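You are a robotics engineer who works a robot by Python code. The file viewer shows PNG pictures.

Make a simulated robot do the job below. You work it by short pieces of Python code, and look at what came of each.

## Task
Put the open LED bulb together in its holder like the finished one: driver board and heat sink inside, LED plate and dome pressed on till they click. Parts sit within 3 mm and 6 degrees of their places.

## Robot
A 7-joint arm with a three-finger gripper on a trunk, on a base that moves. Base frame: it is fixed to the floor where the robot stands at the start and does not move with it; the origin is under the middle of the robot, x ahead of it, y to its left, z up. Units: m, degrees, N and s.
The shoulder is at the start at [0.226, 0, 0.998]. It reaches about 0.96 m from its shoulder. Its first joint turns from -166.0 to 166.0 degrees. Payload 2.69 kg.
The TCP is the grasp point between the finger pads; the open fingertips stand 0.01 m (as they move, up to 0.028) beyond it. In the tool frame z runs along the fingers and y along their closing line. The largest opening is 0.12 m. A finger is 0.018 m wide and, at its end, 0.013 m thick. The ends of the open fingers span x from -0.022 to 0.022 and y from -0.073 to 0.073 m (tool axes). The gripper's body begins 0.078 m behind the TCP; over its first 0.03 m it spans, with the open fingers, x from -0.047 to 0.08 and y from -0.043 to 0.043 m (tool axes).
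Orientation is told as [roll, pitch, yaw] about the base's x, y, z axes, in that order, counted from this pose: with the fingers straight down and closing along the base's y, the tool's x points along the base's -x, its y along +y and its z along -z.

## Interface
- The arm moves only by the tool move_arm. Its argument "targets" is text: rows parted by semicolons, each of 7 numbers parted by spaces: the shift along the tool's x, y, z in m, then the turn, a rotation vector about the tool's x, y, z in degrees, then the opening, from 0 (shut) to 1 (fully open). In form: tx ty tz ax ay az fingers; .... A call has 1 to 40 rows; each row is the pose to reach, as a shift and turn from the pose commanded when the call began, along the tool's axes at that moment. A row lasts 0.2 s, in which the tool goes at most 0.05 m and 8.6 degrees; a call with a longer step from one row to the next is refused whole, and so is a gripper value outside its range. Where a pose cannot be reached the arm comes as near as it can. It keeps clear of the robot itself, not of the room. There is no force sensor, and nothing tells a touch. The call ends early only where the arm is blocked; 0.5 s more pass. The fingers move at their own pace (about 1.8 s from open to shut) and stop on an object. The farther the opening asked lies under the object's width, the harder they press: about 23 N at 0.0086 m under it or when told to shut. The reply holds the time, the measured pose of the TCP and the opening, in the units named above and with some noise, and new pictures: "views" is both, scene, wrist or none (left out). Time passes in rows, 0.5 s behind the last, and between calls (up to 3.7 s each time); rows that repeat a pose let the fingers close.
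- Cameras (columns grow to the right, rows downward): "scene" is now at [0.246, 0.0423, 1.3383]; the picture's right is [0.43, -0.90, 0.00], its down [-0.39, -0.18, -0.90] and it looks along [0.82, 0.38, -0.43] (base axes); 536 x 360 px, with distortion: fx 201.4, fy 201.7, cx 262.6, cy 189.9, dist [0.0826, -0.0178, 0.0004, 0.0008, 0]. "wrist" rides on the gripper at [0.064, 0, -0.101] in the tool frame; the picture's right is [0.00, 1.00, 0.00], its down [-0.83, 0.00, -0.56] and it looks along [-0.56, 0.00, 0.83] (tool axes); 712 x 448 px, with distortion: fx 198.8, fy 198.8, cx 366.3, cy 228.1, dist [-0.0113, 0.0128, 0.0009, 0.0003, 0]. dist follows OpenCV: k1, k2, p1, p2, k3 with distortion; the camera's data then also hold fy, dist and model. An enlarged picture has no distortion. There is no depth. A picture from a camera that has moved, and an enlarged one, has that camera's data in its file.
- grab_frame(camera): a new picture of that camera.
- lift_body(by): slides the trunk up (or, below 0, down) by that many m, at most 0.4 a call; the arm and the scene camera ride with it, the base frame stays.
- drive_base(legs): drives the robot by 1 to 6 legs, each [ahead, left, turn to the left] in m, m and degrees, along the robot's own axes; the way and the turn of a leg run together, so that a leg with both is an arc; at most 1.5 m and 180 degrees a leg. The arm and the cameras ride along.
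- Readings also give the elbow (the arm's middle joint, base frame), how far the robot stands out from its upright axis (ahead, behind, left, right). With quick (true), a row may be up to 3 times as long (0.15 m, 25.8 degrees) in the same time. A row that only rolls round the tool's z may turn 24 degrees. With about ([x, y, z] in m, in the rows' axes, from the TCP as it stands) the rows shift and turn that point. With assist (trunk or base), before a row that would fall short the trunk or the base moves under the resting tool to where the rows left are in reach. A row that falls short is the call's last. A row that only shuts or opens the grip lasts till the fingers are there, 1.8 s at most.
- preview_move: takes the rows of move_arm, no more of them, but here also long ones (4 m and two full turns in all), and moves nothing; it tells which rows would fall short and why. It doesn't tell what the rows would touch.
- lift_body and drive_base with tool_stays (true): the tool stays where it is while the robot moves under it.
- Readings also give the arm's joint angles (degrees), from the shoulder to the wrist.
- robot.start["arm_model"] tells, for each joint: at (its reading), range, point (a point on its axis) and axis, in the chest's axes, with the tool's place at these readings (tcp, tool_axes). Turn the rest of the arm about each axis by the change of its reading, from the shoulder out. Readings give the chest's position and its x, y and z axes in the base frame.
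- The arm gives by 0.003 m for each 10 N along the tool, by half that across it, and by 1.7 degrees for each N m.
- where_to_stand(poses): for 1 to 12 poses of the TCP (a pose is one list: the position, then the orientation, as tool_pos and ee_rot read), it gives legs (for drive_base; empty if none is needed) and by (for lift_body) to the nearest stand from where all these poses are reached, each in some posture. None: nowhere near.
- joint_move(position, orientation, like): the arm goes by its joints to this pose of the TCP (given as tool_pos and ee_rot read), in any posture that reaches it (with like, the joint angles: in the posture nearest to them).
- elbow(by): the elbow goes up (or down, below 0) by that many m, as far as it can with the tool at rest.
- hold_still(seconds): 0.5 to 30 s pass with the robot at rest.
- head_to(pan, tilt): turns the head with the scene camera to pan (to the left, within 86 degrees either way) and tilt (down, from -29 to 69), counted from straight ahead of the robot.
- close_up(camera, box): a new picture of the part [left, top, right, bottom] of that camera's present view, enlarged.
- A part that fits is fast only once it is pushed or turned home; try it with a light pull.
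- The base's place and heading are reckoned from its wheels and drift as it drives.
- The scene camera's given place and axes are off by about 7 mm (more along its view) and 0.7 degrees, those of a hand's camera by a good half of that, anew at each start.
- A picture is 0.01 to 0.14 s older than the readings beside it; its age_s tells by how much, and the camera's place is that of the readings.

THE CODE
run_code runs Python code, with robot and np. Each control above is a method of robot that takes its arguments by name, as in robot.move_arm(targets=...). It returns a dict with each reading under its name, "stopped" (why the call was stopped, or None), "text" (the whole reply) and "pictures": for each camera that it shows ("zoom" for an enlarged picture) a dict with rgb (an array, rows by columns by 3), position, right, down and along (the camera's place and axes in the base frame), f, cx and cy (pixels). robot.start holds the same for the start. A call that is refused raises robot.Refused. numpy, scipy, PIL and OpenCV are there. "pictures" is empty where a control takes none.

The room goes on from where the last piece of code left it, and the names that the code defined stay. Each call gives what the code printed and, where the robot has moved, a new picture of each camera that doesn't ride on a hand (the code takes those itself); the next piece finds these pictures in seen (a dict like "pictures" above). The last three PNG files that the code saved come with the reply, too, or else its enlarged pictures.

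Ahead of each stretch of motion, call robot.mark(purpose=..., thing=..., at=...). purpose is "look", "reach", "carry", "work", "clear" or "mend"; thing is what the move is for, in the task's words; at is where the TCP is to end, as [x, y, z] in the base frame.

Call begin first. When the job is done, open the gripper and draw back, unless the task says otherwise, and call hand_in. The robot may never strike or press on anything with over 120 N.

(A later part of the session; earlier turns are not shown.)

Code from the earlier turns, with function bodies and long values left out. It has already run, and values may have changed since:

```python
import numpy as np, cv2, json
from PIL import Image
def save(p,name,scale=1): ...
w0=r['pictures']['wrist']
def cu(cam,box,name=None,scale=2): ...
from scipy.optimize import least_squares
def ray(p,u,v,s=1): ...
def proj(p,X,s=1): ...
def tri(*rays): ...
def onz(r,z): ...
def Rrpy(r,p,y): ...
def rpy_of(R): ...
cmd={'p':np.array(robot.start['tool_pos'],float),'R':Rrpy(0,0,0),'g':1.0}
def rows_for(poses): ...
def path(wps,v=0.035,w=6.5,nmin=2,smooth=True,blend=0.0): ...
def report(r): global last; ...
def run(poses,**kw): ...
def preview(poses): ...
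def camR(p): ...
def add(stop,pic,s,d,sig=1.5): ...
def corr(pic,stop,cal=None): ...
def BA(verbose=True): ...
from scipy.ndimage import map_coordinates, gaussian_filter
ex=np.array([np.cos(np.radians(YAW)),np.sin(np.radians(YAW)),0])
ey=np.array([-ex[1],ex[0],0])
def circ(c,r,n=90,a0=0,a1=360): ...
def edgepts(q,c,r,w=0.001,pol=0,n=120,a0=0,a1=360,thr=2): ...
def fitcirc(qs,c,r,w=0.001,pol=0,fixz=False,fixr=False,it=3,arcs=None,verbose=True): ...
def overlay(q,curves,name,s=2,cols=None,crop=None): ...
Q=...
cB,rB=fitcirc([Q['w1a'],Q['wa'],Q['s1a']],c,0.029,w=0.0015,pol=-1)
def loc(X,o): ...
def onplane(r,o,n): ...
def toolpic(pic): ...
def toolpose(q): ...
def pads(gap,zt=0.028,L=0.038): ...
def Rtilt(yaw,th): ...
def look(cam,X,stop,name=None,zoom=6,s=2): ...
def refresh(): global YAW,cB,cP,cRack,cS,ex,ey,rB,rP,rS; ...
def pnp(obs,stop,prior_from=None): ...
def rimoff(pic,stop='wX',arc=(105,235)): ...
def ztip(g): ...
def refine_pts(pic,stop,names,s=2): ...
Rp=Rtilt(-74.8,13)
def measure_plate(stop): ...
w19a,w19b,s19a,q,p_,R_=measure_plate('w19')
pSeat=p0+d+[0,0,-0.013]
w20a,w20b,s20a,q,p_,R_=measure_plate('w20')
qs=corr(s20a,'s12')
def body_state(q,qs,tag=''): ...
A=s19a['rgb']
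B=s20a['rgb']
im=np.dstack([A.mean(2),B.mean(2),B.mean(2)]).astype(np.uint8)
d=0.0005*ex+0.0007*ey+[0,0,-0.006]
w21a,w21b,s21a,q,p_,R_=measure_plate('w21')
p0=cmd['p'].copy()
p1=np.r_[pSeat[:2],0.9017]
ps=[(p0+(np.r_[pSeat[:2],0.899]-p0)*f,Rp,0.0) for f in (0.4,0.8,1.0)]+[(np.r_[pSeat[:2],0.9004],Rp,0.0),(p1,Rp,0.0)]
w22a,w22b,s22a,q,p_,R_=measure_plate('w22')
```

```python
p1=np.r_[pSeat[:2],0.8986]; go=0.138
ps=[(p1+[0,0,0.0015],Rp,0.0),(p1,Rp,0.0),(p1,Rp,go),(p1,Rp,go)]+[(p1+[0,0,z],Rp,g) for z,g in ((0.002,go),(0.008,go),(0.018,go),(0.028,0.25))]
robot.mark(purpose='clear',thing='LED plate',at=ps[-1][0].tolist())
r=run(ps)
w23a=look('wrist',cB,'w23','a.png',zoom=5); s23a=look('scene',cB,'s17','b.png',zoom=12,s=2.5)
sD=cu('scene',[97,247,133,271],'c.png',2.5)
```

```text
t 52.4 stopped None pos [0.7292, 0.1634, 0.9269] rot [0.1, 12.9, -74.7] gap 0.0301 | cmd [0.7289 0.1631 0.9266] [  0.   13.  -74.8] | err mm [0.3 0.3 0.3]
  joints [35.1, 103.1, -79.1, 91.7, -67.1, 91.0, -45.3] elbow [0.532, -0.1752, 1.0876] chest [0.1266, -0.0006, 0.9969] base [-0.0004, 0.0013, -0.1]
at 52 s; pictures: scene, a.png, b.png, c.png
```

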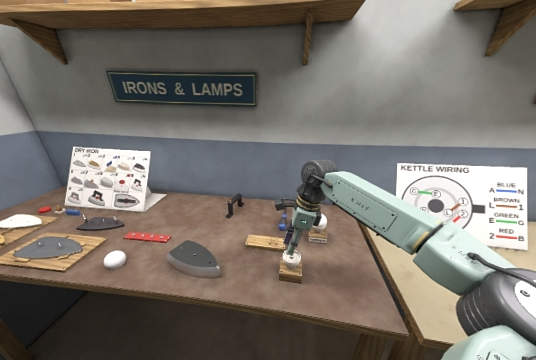

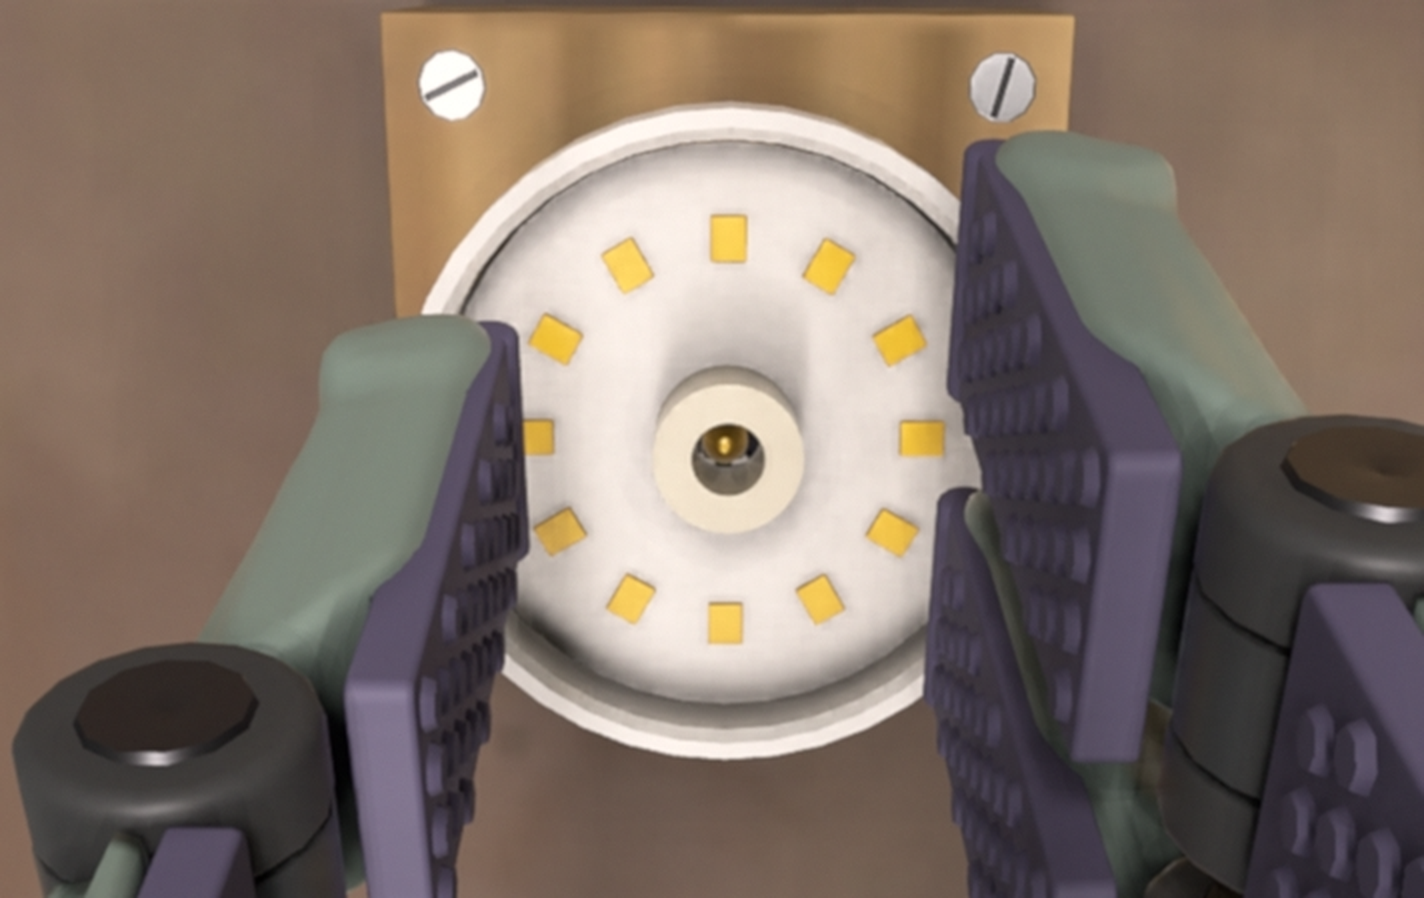

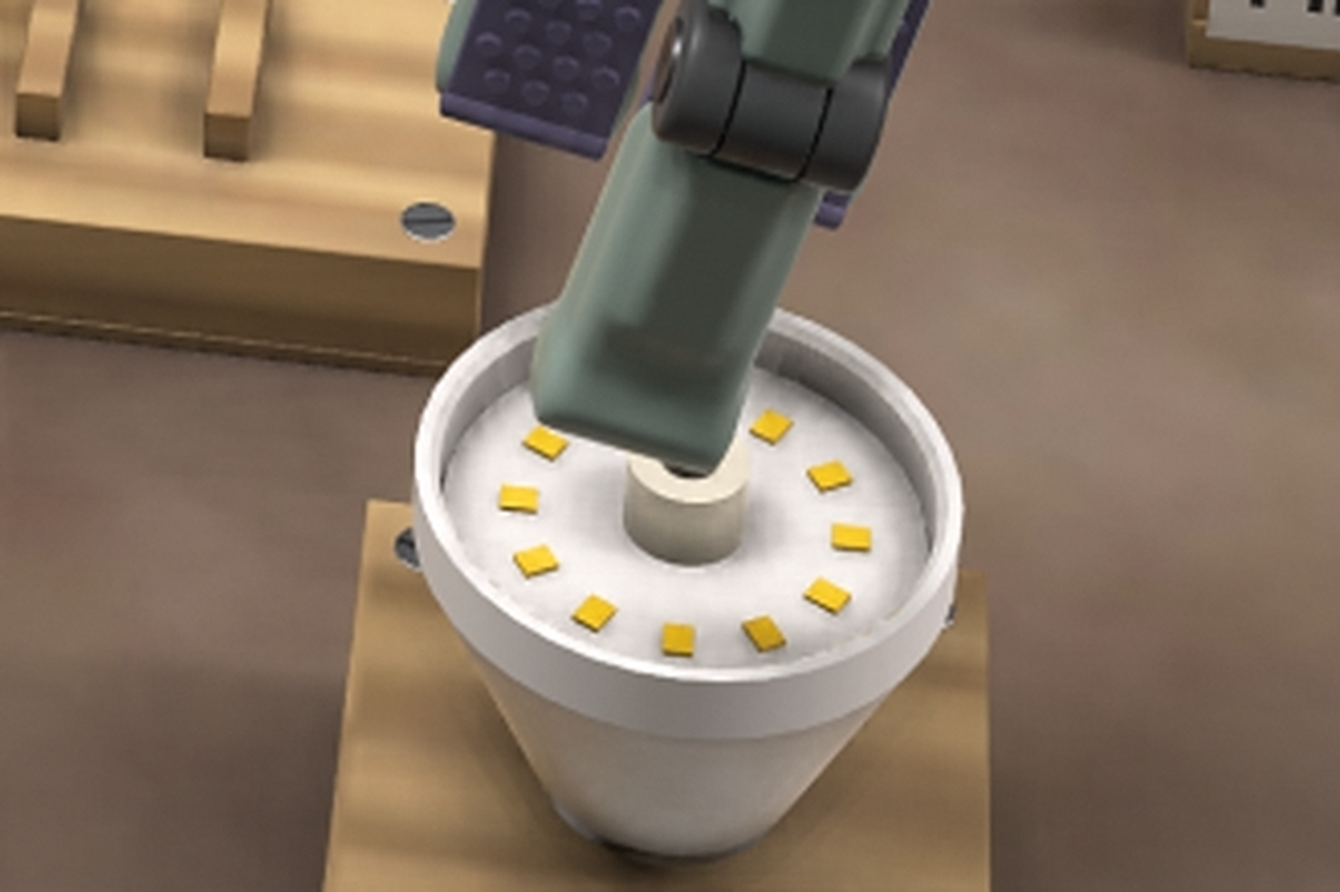

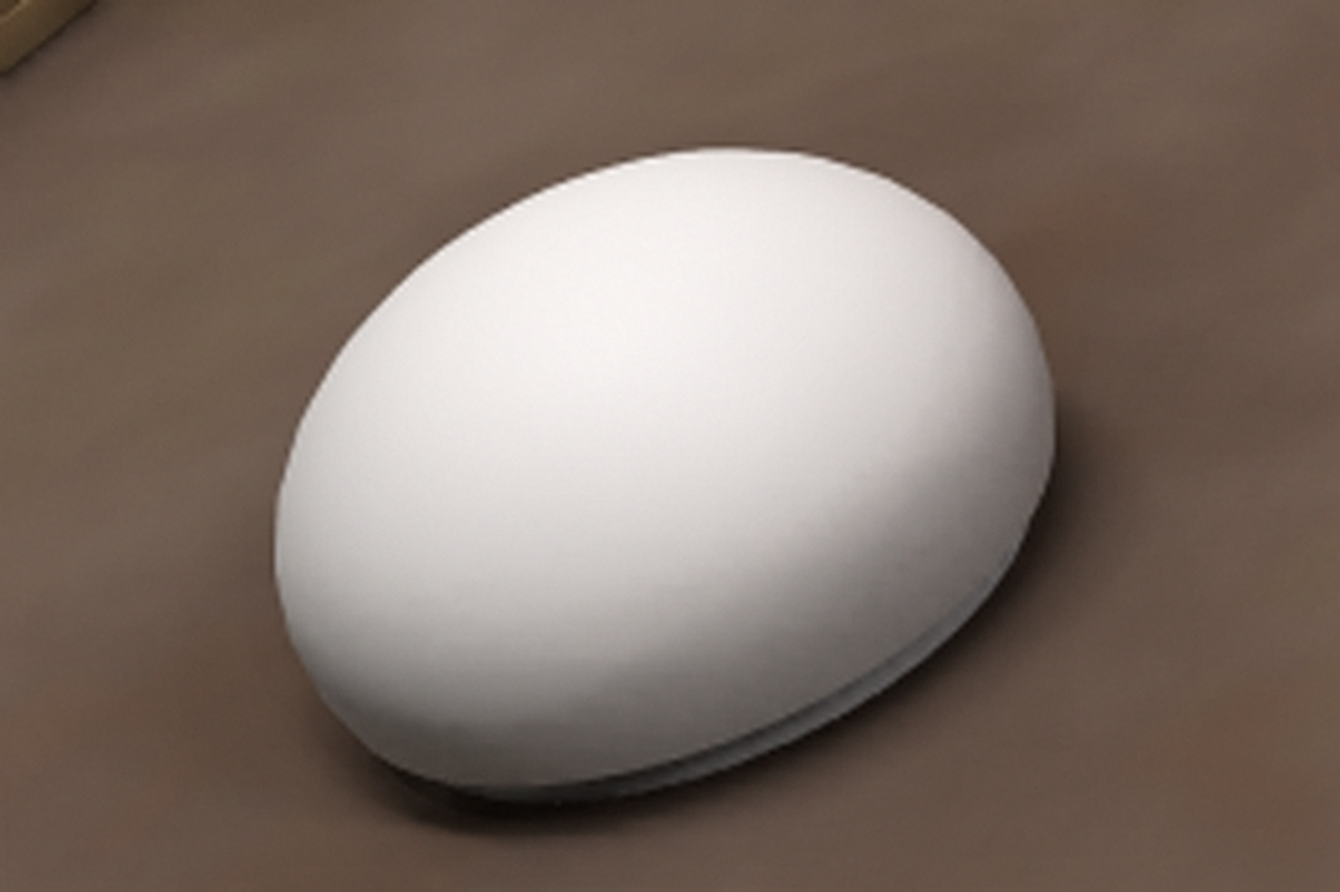

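```python
d=refine_pts(w23a,'w23',['hNL','hFL','cNL','cFL']); pnp([(w23a,2,d)],'w23'); q=corr(w23a,'w23')
c,_=fitcirc([q],cB,rB-0.0026,w=0.0005,pol=1,fixz=True,arcs=[(60,150)]); 
c,_=fitcirc([q],cB+[0,0,0.0027],0.00314,w=0.0008,pol=1,fixz=True); print('hub',loc(c,cB))
wF=look('wrist',np.array([0.9506,0.1188,0.875]),'w23','a.png',zoom=5); sF=look('scene',np.array([0.9506,0.1188,0.875]),'s17','b.png',zoom=12,s=2.5)
def sph_sil(q,c,r,n=90):
    o=q['position']; a=c-o; D=np.linalg.norm(a); a/=D
    e1=np.cross(a,[0,0,1.]); e1/=np.linalg.norm(e1); e2=np.cross(e1,a)
    t=np.linspace(0,2*np.pi,n,endpoint=False); rr=r*np.sqrt(1-(r/D)**2); cc=c-a*r*r/D
    return cc+rr*(np.cos(t)[:,None]*e1+np.sin(t)[:,None]*e2)
def fitsphere(qs,c,r,w=0.003,fixz=False,fixr=False,zmin=-0.004,it=3,masks=None,verbose=True):
    c=np.array(c,float)
    for k in range(it):
        O=[];D=[];ww=w if k==0 else 0.001; ns=[]
        for j,q in enumerate(qs):
            g=gaussian_filter(q['rgb'].astype(float).mean(2),0.7); S=sph_sil(q,c,r); A=proj(q,sph_sil(q,c,r-ww)); B=proj(q,sph_sil(q,c,r+ww)); m=0
            for X,a,b in zip(S,A,B):
                if X[2]-c[2]<zmin: continue
                P=a+np.linspace(0,1,61)[:,None]*(b-a)
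                if P.min()<1 or P[:,0].max()>g.shape[1]-2 or P[:,1].max()>g.shape[0]-2: continue
                dd=-np.gradient(map_coordinates(g,[P[:,1],P[:,0]],order=3,prefilter=False))*60/np.linalg.norm(b-a); i=np.argmax(dd)
                if 1<i<59 and dd[i]>3: o,d=ray(q,*P[i]); O.append(o);D.append(d); m+=1
            ns.append(m)
        O=np.array(O);D=np.array(D); z0,r0=c[2],r
        f=lambda x:(np.linalg.norm(np.cross(np.r_[x[:2],z0 if fixz else x[2]]-O,D),axis=1)-(r0 if fixr else x[3]))*1000
        s=least_squares(f,np.r_[c,r],loss='cauchy',f_scale=0.15,x_scale=1e-3); c=np.r_[s.x[:2],z0 if fixz else s.x[2]]; r=r0 if fixr else s.x[3]
    if verbose: print('sphere',c,round(r*1000,2),ns,np.median(np.abs(s.fun)).round(3))
    return c,r
cF,rF=fitsphere([corr(wF,'w23'),Q['zb'],Q['s1b']],[0.9506,0.1188,0.879],0.030,w=0.004)
overlay(Q['s1b'],[sph_sil(Q['s1b'],cF,rF),circ(np.r_[cF[:2],cB[2]],rB),circ(np.r_[cF[:2],cB[2]-0.008],rB)],'c.png',2.5)
```

```text
hNL pred [440.4  89.5] found [451.1  84.6]
hFL pred [992.   91.8] found [1001.5   87.1]
w23 [-0.79  0.44 -0.22] [-0.03 -0.06 -0.02] max res 1.13
c [0.731  0.1632 0.8706] r mm 25.83 n [120] med res 0.016
c [0.7312 0.1628 0.8733] r mm 3.12 n [120] med res 0.001
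hub [ -0.24  -0.04 873.29]
sphere [0.9503 0.1186 0.8797] 29.91 [52, 50, 50] 0.038
at 52 s; pictures: a.png, b.png, c.png
```

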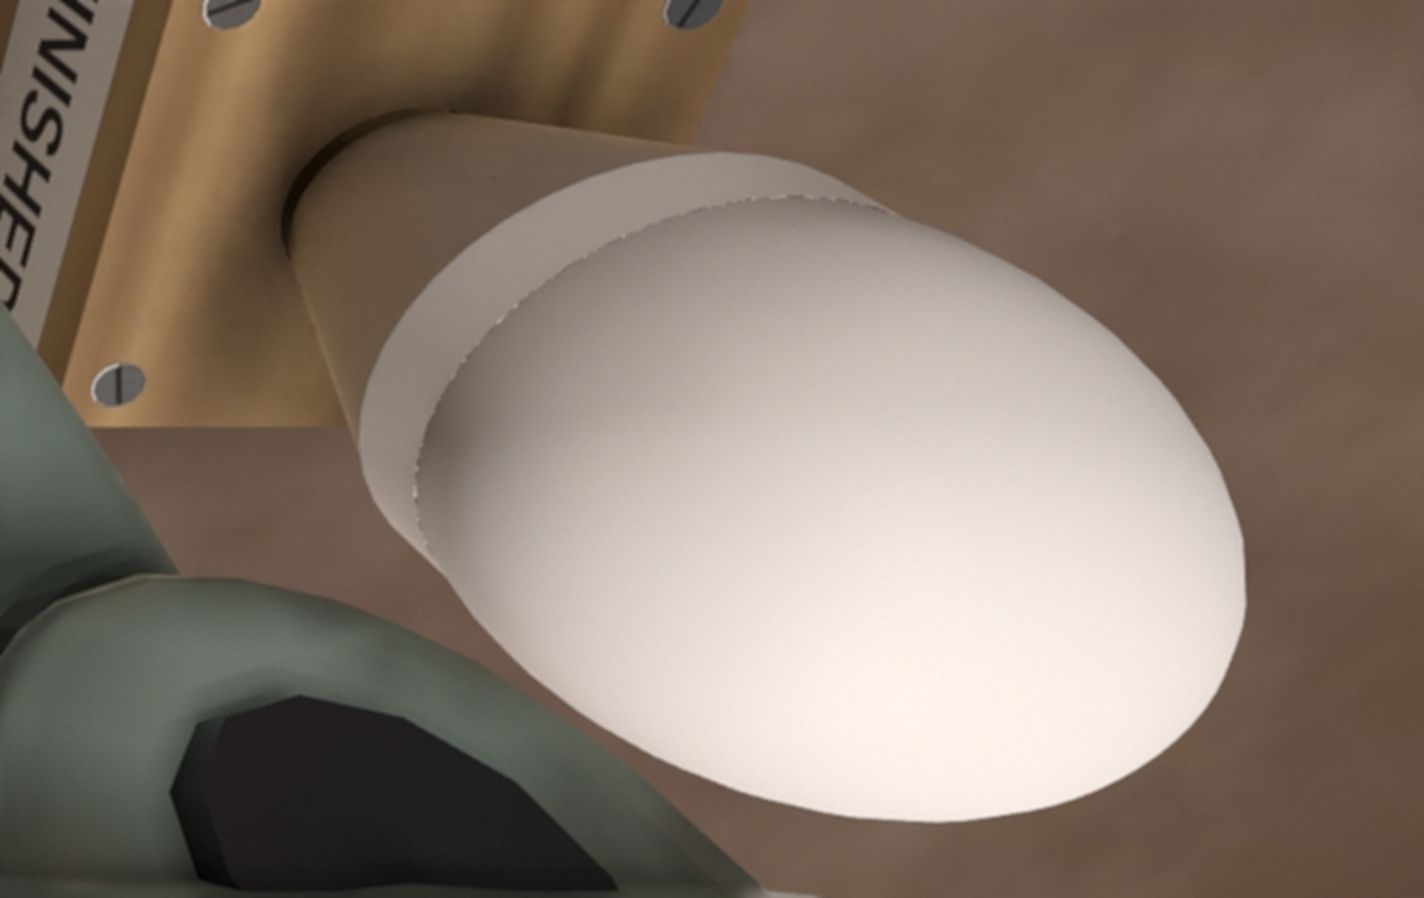

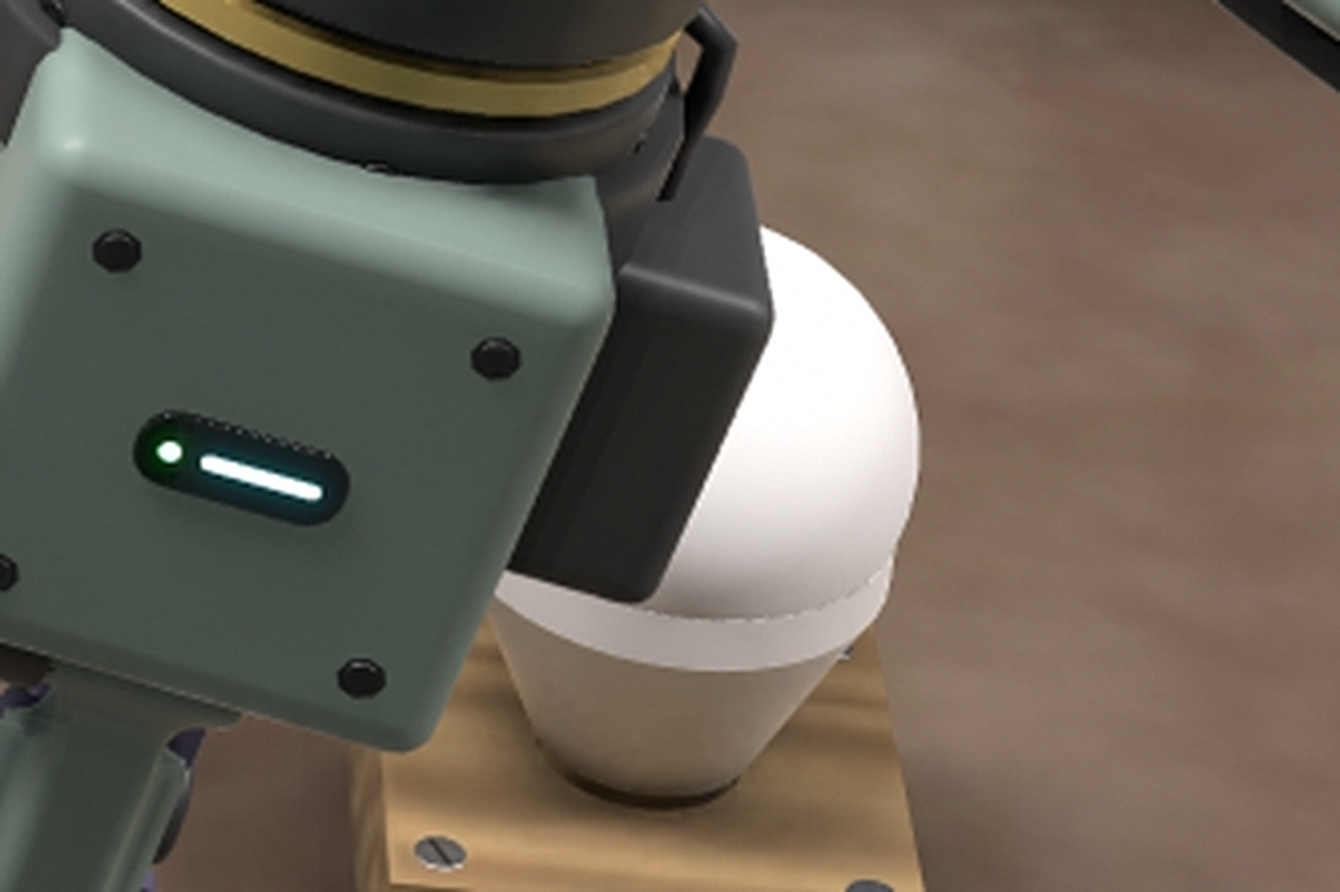

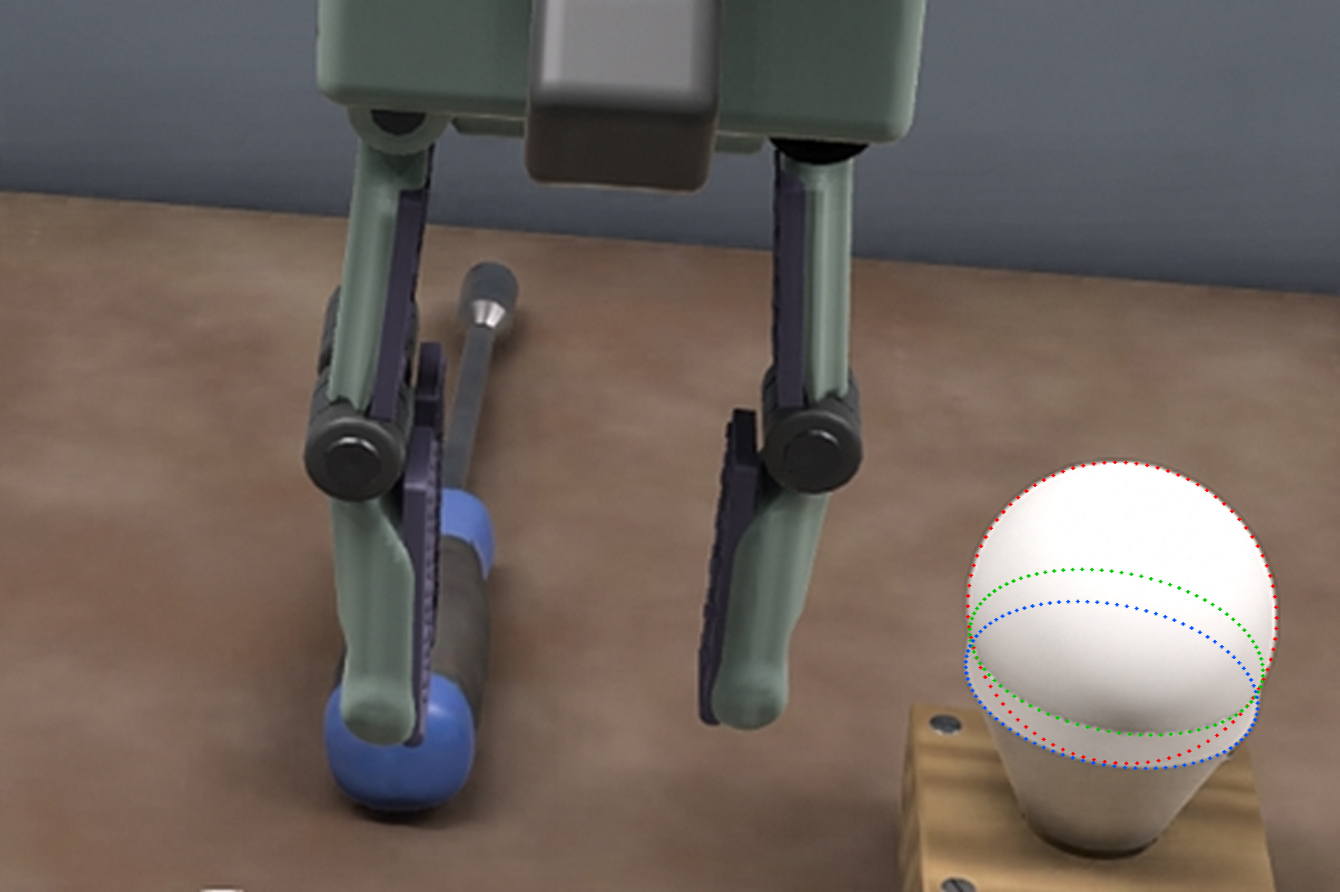

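```python
qD=corr(sD,'s17')
c0=onz(ray(qD,660,490,2.5),0.8115); print(c0)
cD,_=fitsphere([qD],c0,0.030,w=0.004,fixz=True,fixr=True)
cD2,_=fitsphere([qD],cD,0.030,w=0.002,fixr=True)
cD3,_=fitsphere([qD,corr(w0,'w0')],cD,0.030,w=0.004,fixr=True)
overlay(qD,[sph_sil(qD,cD,0.030),circ(np.r_[cD[:2],0.7969],0.0256),circ(cD-[0,0,0.009],0.0286)],'a.png',2.5)
sw=robot.grab_frame(camera='scene')['pictures']['scene']; sW=cu('scene',[30,205,320,310],'b.png',2.5); qW=corr(sW,'s17')
for yaw in (-74.8,-45,-20):
    Rr=Rrpy(0,0,yaw); ps=path([([0.66,0.42,0.94],Rr,0.65),(np.r_[cD[:2],0.88],Rr,0.65),(np.r_[cD[:2],0.83],Rr,0.65)])
    print(yaw,len(ps)); preview(ps)
```

```text
[0.5311 0.7283 0.8115]
sphere [0.5324 0.7282 0.8115] 30.0 [50] 0.034
sphere [0.533  0.7297 0.8105] 30.0 [50] 0.035
sphere [0.5314 0.7261 0.813 ] 30.0 [50, 18] 0.097
-74.8 23
would fall short: row 16, 17, 18, 19, 20, 21, 22, 23 (row 16: the arm is stretched; short by 0.005 m and 0.0 degrees; no clear posture reaches the last pose from here; it does with the base 0.141 m ahead and 0.141 to the left; with assist the robot looks for a place from which the rows are in reach)
-45 23
would fall short: row 16, 17, 18, 19, 20, 21, 22, 23 (row 16: the arm is stretched; short by 0.004 m and 0.0 degrees; no clear posture reaches the last pose from here; it does with the base 0.141 m ahead and 0.141 to the left; with assist the robot looks for a place from which the rows are in reach)
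-20 24
would fall short: row 17, 18, 19, 20, 21, 22, 23, 24 (row 17: the arm is stretched; short by 0.007 m and 0.0 degrees; no clear posture reaches the last pose from here; it does with the base 0.141 m ahead and 0.141 to the left; with assist the robot looks for a place from which the rows are in reach)
at 52 s; pictures: scene, a.png, b.png
```

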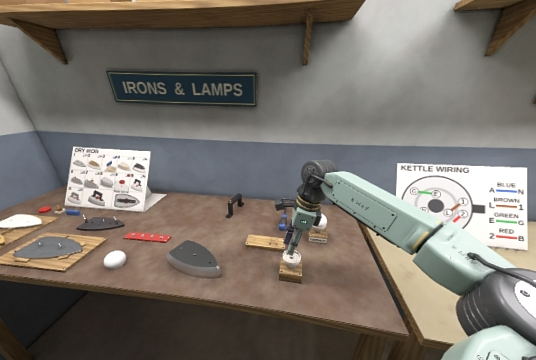

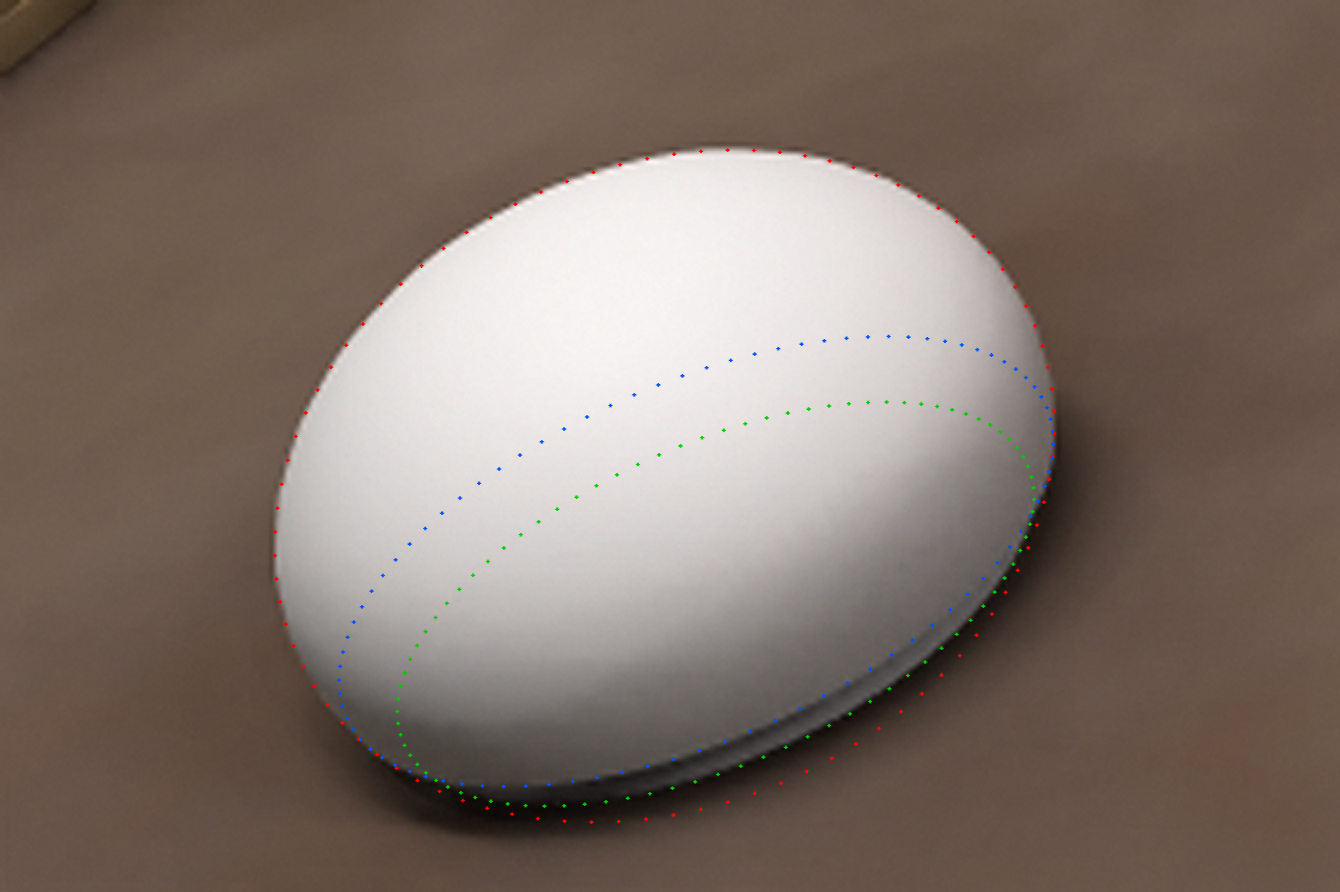

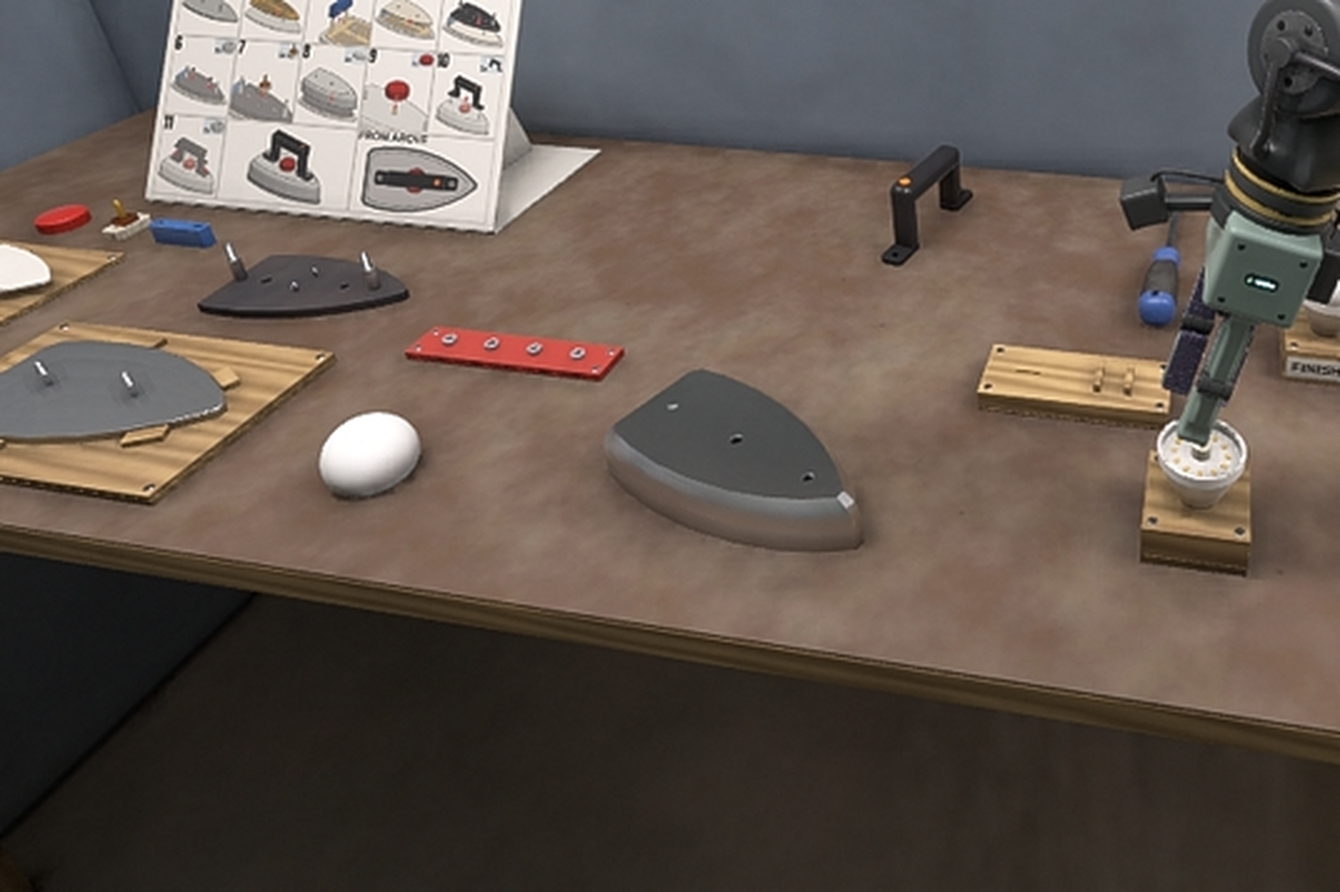

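```python
Rd2=Rtilt(-112.8,21); Dt=np.array([0,0.0001,0.0227]); OFF=np.array([0.0022,-0.0002,-0.0022])
gD=cD-Rd2@Dt-OFF; print(gD,Rd2[:,2])
pre=gD+[0,0,0.004]; gopen=0.667
ps=path([([0.625,0.43,0.945],Rtilt(-95,17),gopen),(pre-0.055*Rd2[:,2]+[0,0,0.008],Rd2,gopen),(pre-0.012*Rd2[:,2],Rd2,gopen)],v=0.04,blend=0.03)
ps+=[(pre-0.004*Rd2[:,2],Rd2,gopen),(pre,Rd2,gopen)]
for p,R,g in ps: print(p.round(3),rpy_of(R).round(1),round(g,2),'lowest tip',round(min((p+R@[x,y,0.028])[2] for x in (-.022,.022) for y in (-.05,.05)),3))
preview(ps)
preview(ps+[(gD,Rd2,0.4),(gD+[0,0,0.02],Rd2,0.4),(gD+[0,-0.01,0.05],Rd2,0.4)])
for nm,uv,z_ in (('shell top',(700,372),0.84),('shell tip',(848,498),0.84),('shell left',(607,440),0.83),('board corner',(152,497),0.805),('board corner2',(333,355),0.805)): print(nm,onz(ray(qW,*uv,2.5),z_))
```

```text
[0.5269 0.721  0.8349] [ 0.1389  0.3304 -0.9336]
[0.727 0.168 0.927] [  0.   13.1 -75.1] 0.26 lowest tip 0.895
[0.722 0.182 0.928] [  0.   13.3 -76.2] 0.28 lowest tip 0.896
[0.713 0.205 0.929] [  0.1  13.6 -77.9] 0.31 lowest tip 0.897
[0.7   0.237 0.932] [  0.1  14.1 -80.3] 0.37 lowest tip 0.899
[0.686 0.274 0.934] [  0.2  14.7 -83.1] 0.42 lowest tip 0.901
[0.672 0.31  0.937] [  0.2  15.2 -85.9] 0.48 lowest tip 0.904
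[0.657 0.347 0.939] [  0.2  15.8 -88.7] 0.54 lowest tip 0.906
[0.643 0.384 0.942] [  0.1  16.3 -91.5] 0.6 lowest tip 0.909
[0.629 0.421 0.943] [  0.   16.9 -94.3] 0.65 lowest tip 0.91
[0.614 0.458 0.94 ] [  0.1  17.4 -96.8] 0.67 lowest tip 0.907
[0.6   0.494 0.934] [  0.1  17.9 -99.1] 0.67 lowest tip 0.901
[0.586 0.531 0.928] [   0.2   18.5 -101.5] 0.67 lowest tip 0.894
[0.572 0.567 0.922] [   0.2   19.  -103.9] 0.67 lowest tip 0.888
[0.558 0.603 0.915] [   0.2   19.5 -106.3] 0.67 lowest tip 0.881
[0.544 0.64  0.909] [   0.1   20.1 -108.7] 0.67 lowest tip 0.875
[0.53  0.676 0.903] [   0.1   20.6 -111.1] 0.67 lowest tip 0.869
[0.523 0.701 0.888] [  -0.    21.  -112.8] 0.67 lowest tip 0.854
[0.523 0.711 0.869] [  -0.    21.  -112.8] 0.67 lowest tip 0.835
[0.525 0.716 0.855] [  -0.    21.  -112.8] 0.67 lowest tip 0.821
[0.525 0.717 0.85 ] [  -0.    21.  -112.8] 0.67 lowest tip 0.816
[0.526 0.72  0.843] [  -0.    21.  -112.8] 0.67 lowest tip 0.809
[0.527 0.721 0.839] [  -0.    21.  -112.8] 0.67 lowest tip 0.805
every row is in reach
every row is in reach
shell top [0.6798 0.5479 0.84  ]
shell tip [0.6225 0.3691 0.84  ]
shell left [0.6032 0.5657 0.83  ]
board corner [0.4469 0.8394 0.805 ]
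board corner2 [0.5986 0.8823 0.805 ]
at 52 s; pictures: scene
```

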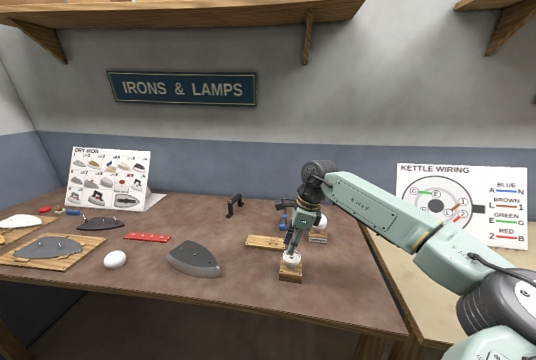

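```python
robot.mark(purpose='reach',thing='dome',at=gD.tolist())
r=run(ps)
w24a=look('wrist',cD,'w24','a.png',zoom=4.5); s24a=look('scene',cD,'s17','b.png',zoom=10,s=2.5)
q=corr(w24a,'w24'); p_,R_=toolpose(q); print('tool',p_,rpy_of(R_),(p_-cmd['p'])*1000)
c,_=fitsphere([q],cD,0.030,w=0.005,fixr=True,zmin=-0.02,it=4); print('dome in tool',R_.T@(c-p_)*1000)
overlay(q,[sph_sil(q,c,0.030)],'c.png')
```

```text
t 57.1 stopped None pos [0.5264, 0.7207, 0.8392] rot [0.4, 21.0, -112.7] gap 0.0799 | cmd [0.5269 0.721  0.8389] [  -0.    21.  -112.8] | err mm [-0.5 -0.3  0.3]
  joints [-47.6, 99.3, -100.8, 40.3, -83.3, 70.7, 21.0] elbow [0.4427, 0.2851, 1.0517] chest [0.1266, -0.0005, 0.9974] base [-0.0004, 0.0013, -0.1]
tool [0.5283 0.7211 0.8369] [   0.5329   20.6635 -112.4287] [ 1.3546  0.1346 -2.0395]
sphere [0.5322 0.726  0.8113] 30.0 [90] 0.032
dome in tool [-3.3581  1.5412 26.0586]
at 57 s; pictures: scene, a.png, b.png, c.png
```

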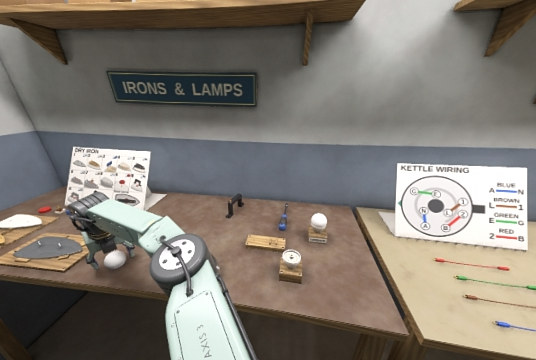

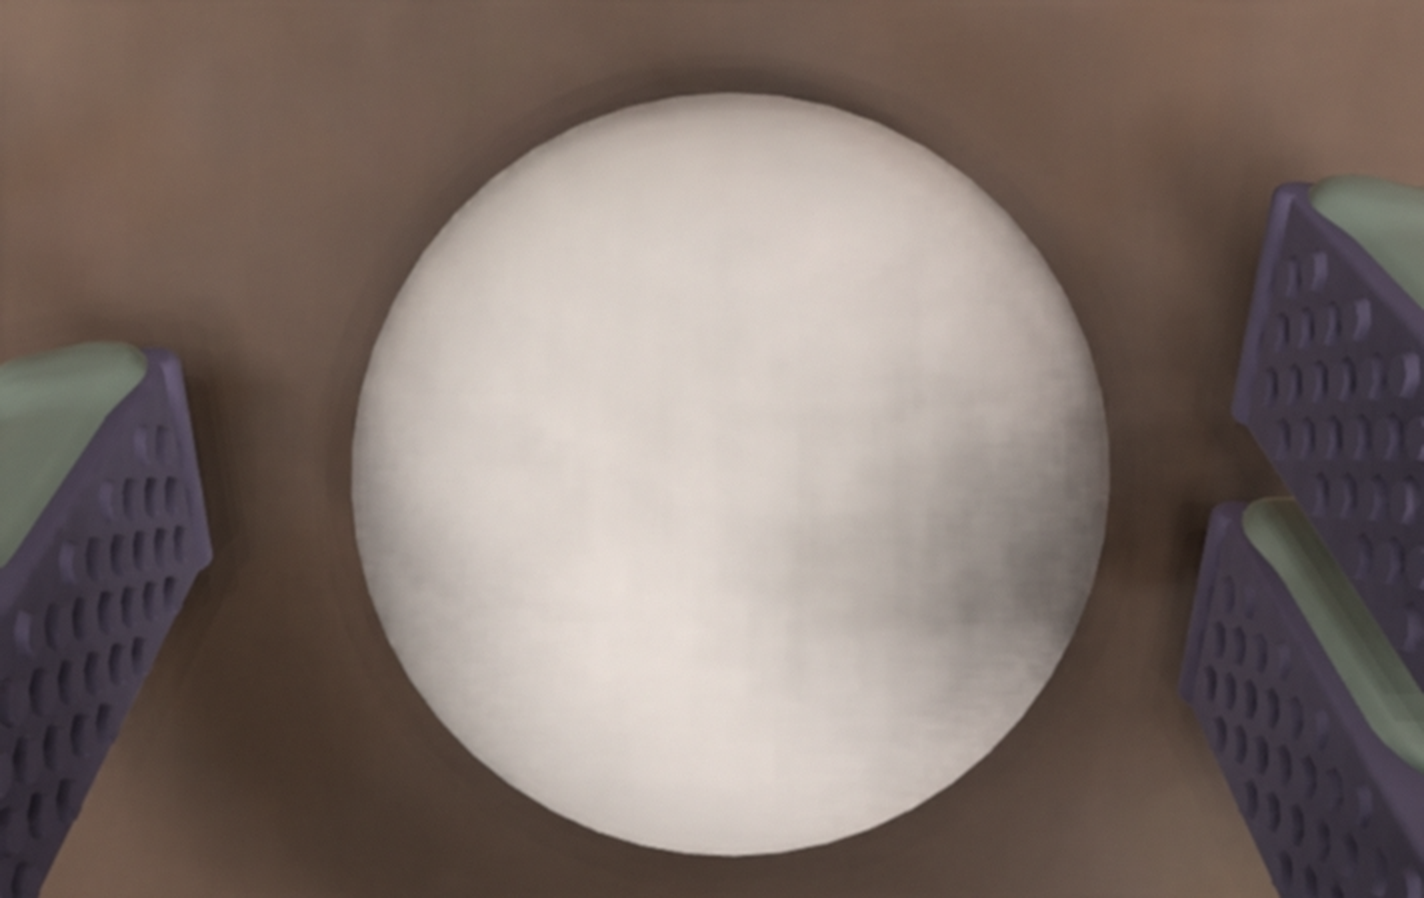

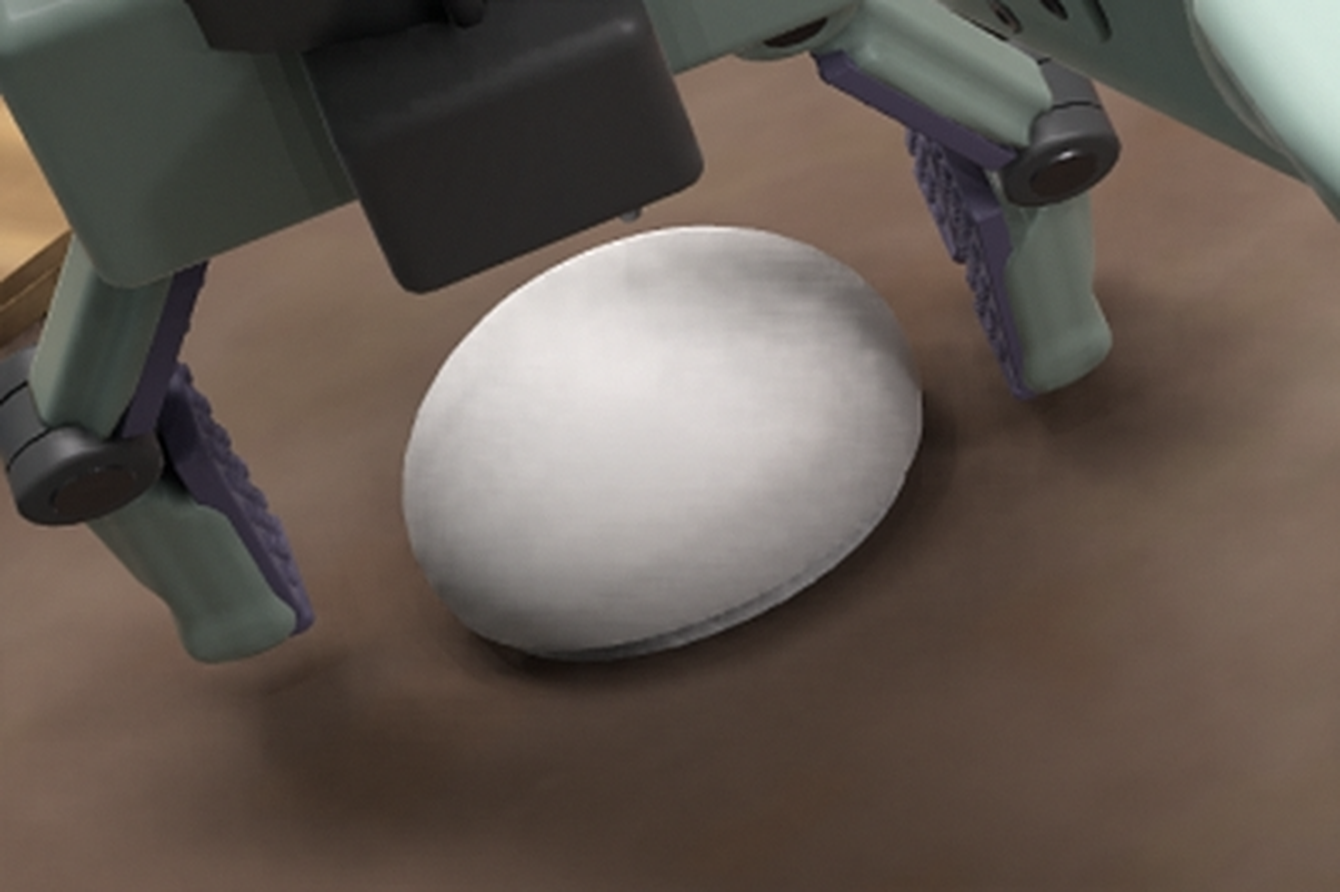

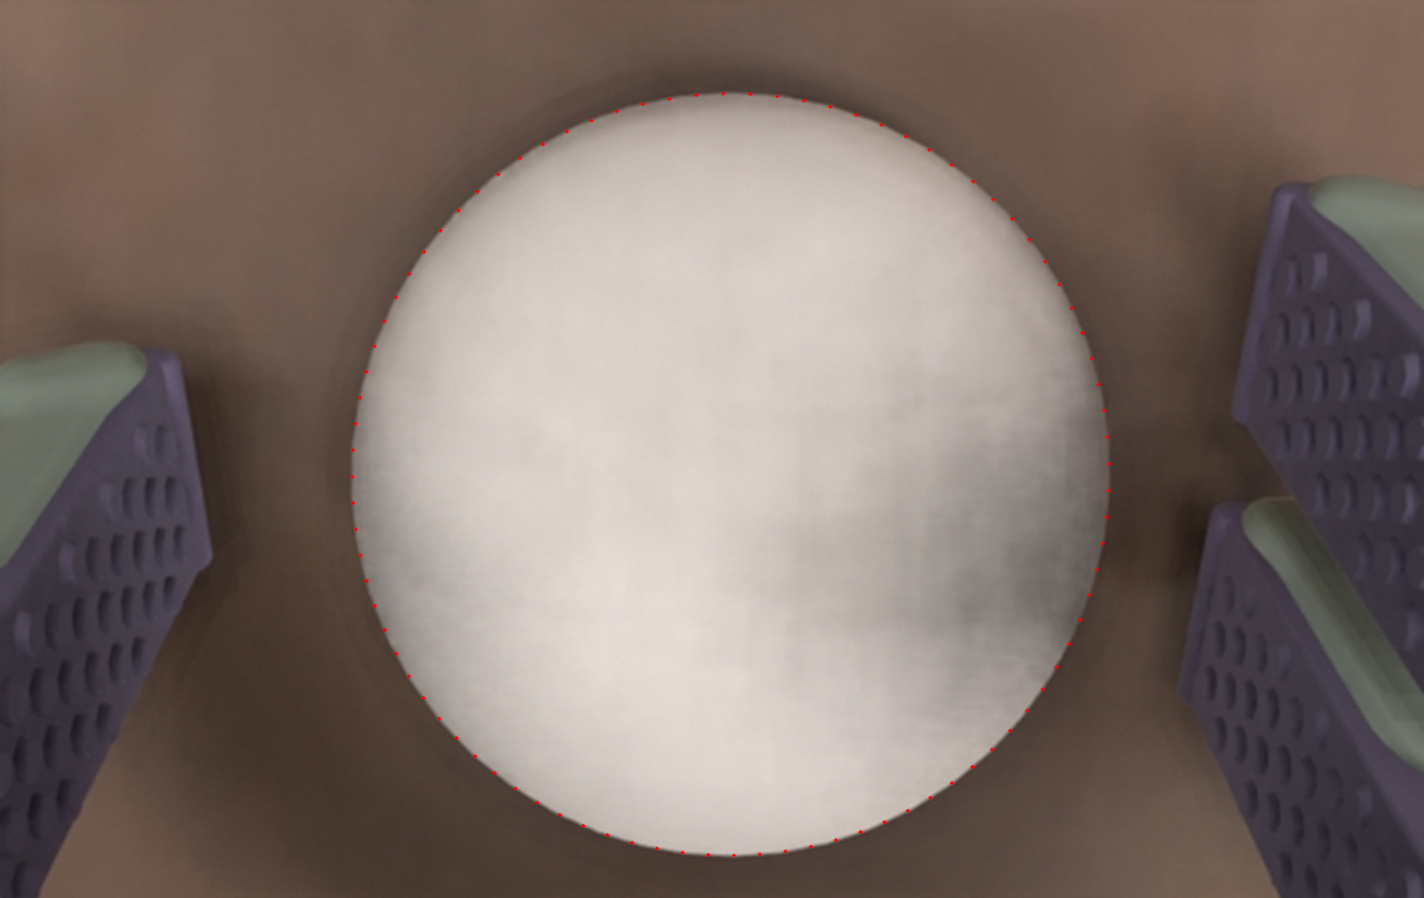

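```python
dt=R_.T@(c-p_)-np.array([0,0.00013,0.0225]); p1=cmd['p']+Rd2@dt; print(dt*1000,(p1-cmd['p'])*1000)
gd=0.41
ps=[(cmd['p']+0.6*(p1-cmd['p']),Rd2,0.62),(p1,Rd2,0.57),(p1,Rd2,gd),(p1,Rd2,gd)]+[(p1+[0,0,z],Rd2,gd) for z in (0.001,0.004,0.008,0.013)]
robot.mark(purpose='carry',thing='dome',at=ps[-1][0].tolist())
r=run(ps)
w25a=look('wrist',cD+[0,0,0.013],'w25','a.png',zoom=4.5); s25a=look('scene',cD,'s17','b.png',zoom=10,s=2.5)
q=corr(w25a,'w25'); p_,R_=toolpose(q)
c,_=fitsphere([q],p_+R_@[0,0,0.0225],0.030,w=0.002,fixr=True,zmin=-0.02,it=3); print('dome in tool',R_.T@(c-p_)*1000)
```

```text
[-3.3581  1.4112  3.5586] [ 0.5802 -2.2613 -4.5257]
t 59.8 stopped None pos [0.526, 0.7184, 0.8487] rot [0.4, 21.0, -112.8] gap 0.0591 | cmd [0.5275 0.7187 0.8474] [  -0.    21.  -112.8] | err mm [-1.5 -0.3  1.3]
  joints [-47.0, 100.1, -100.5, 41.1, -83.1, 71.2, 21.3] elbow [0.4407, 0.2848, 1.0541] chest [0.1266, -0.0006, 0.9974] base [-0.0004, 0.0013, -0.1]
sphere [0.5321 0.726  0.8238] 30.0 [90] 0.033
dome in tool [-0.2866  0.0206 22.477 ]
at 60 s; pictures: scene, a.png, b.png
```

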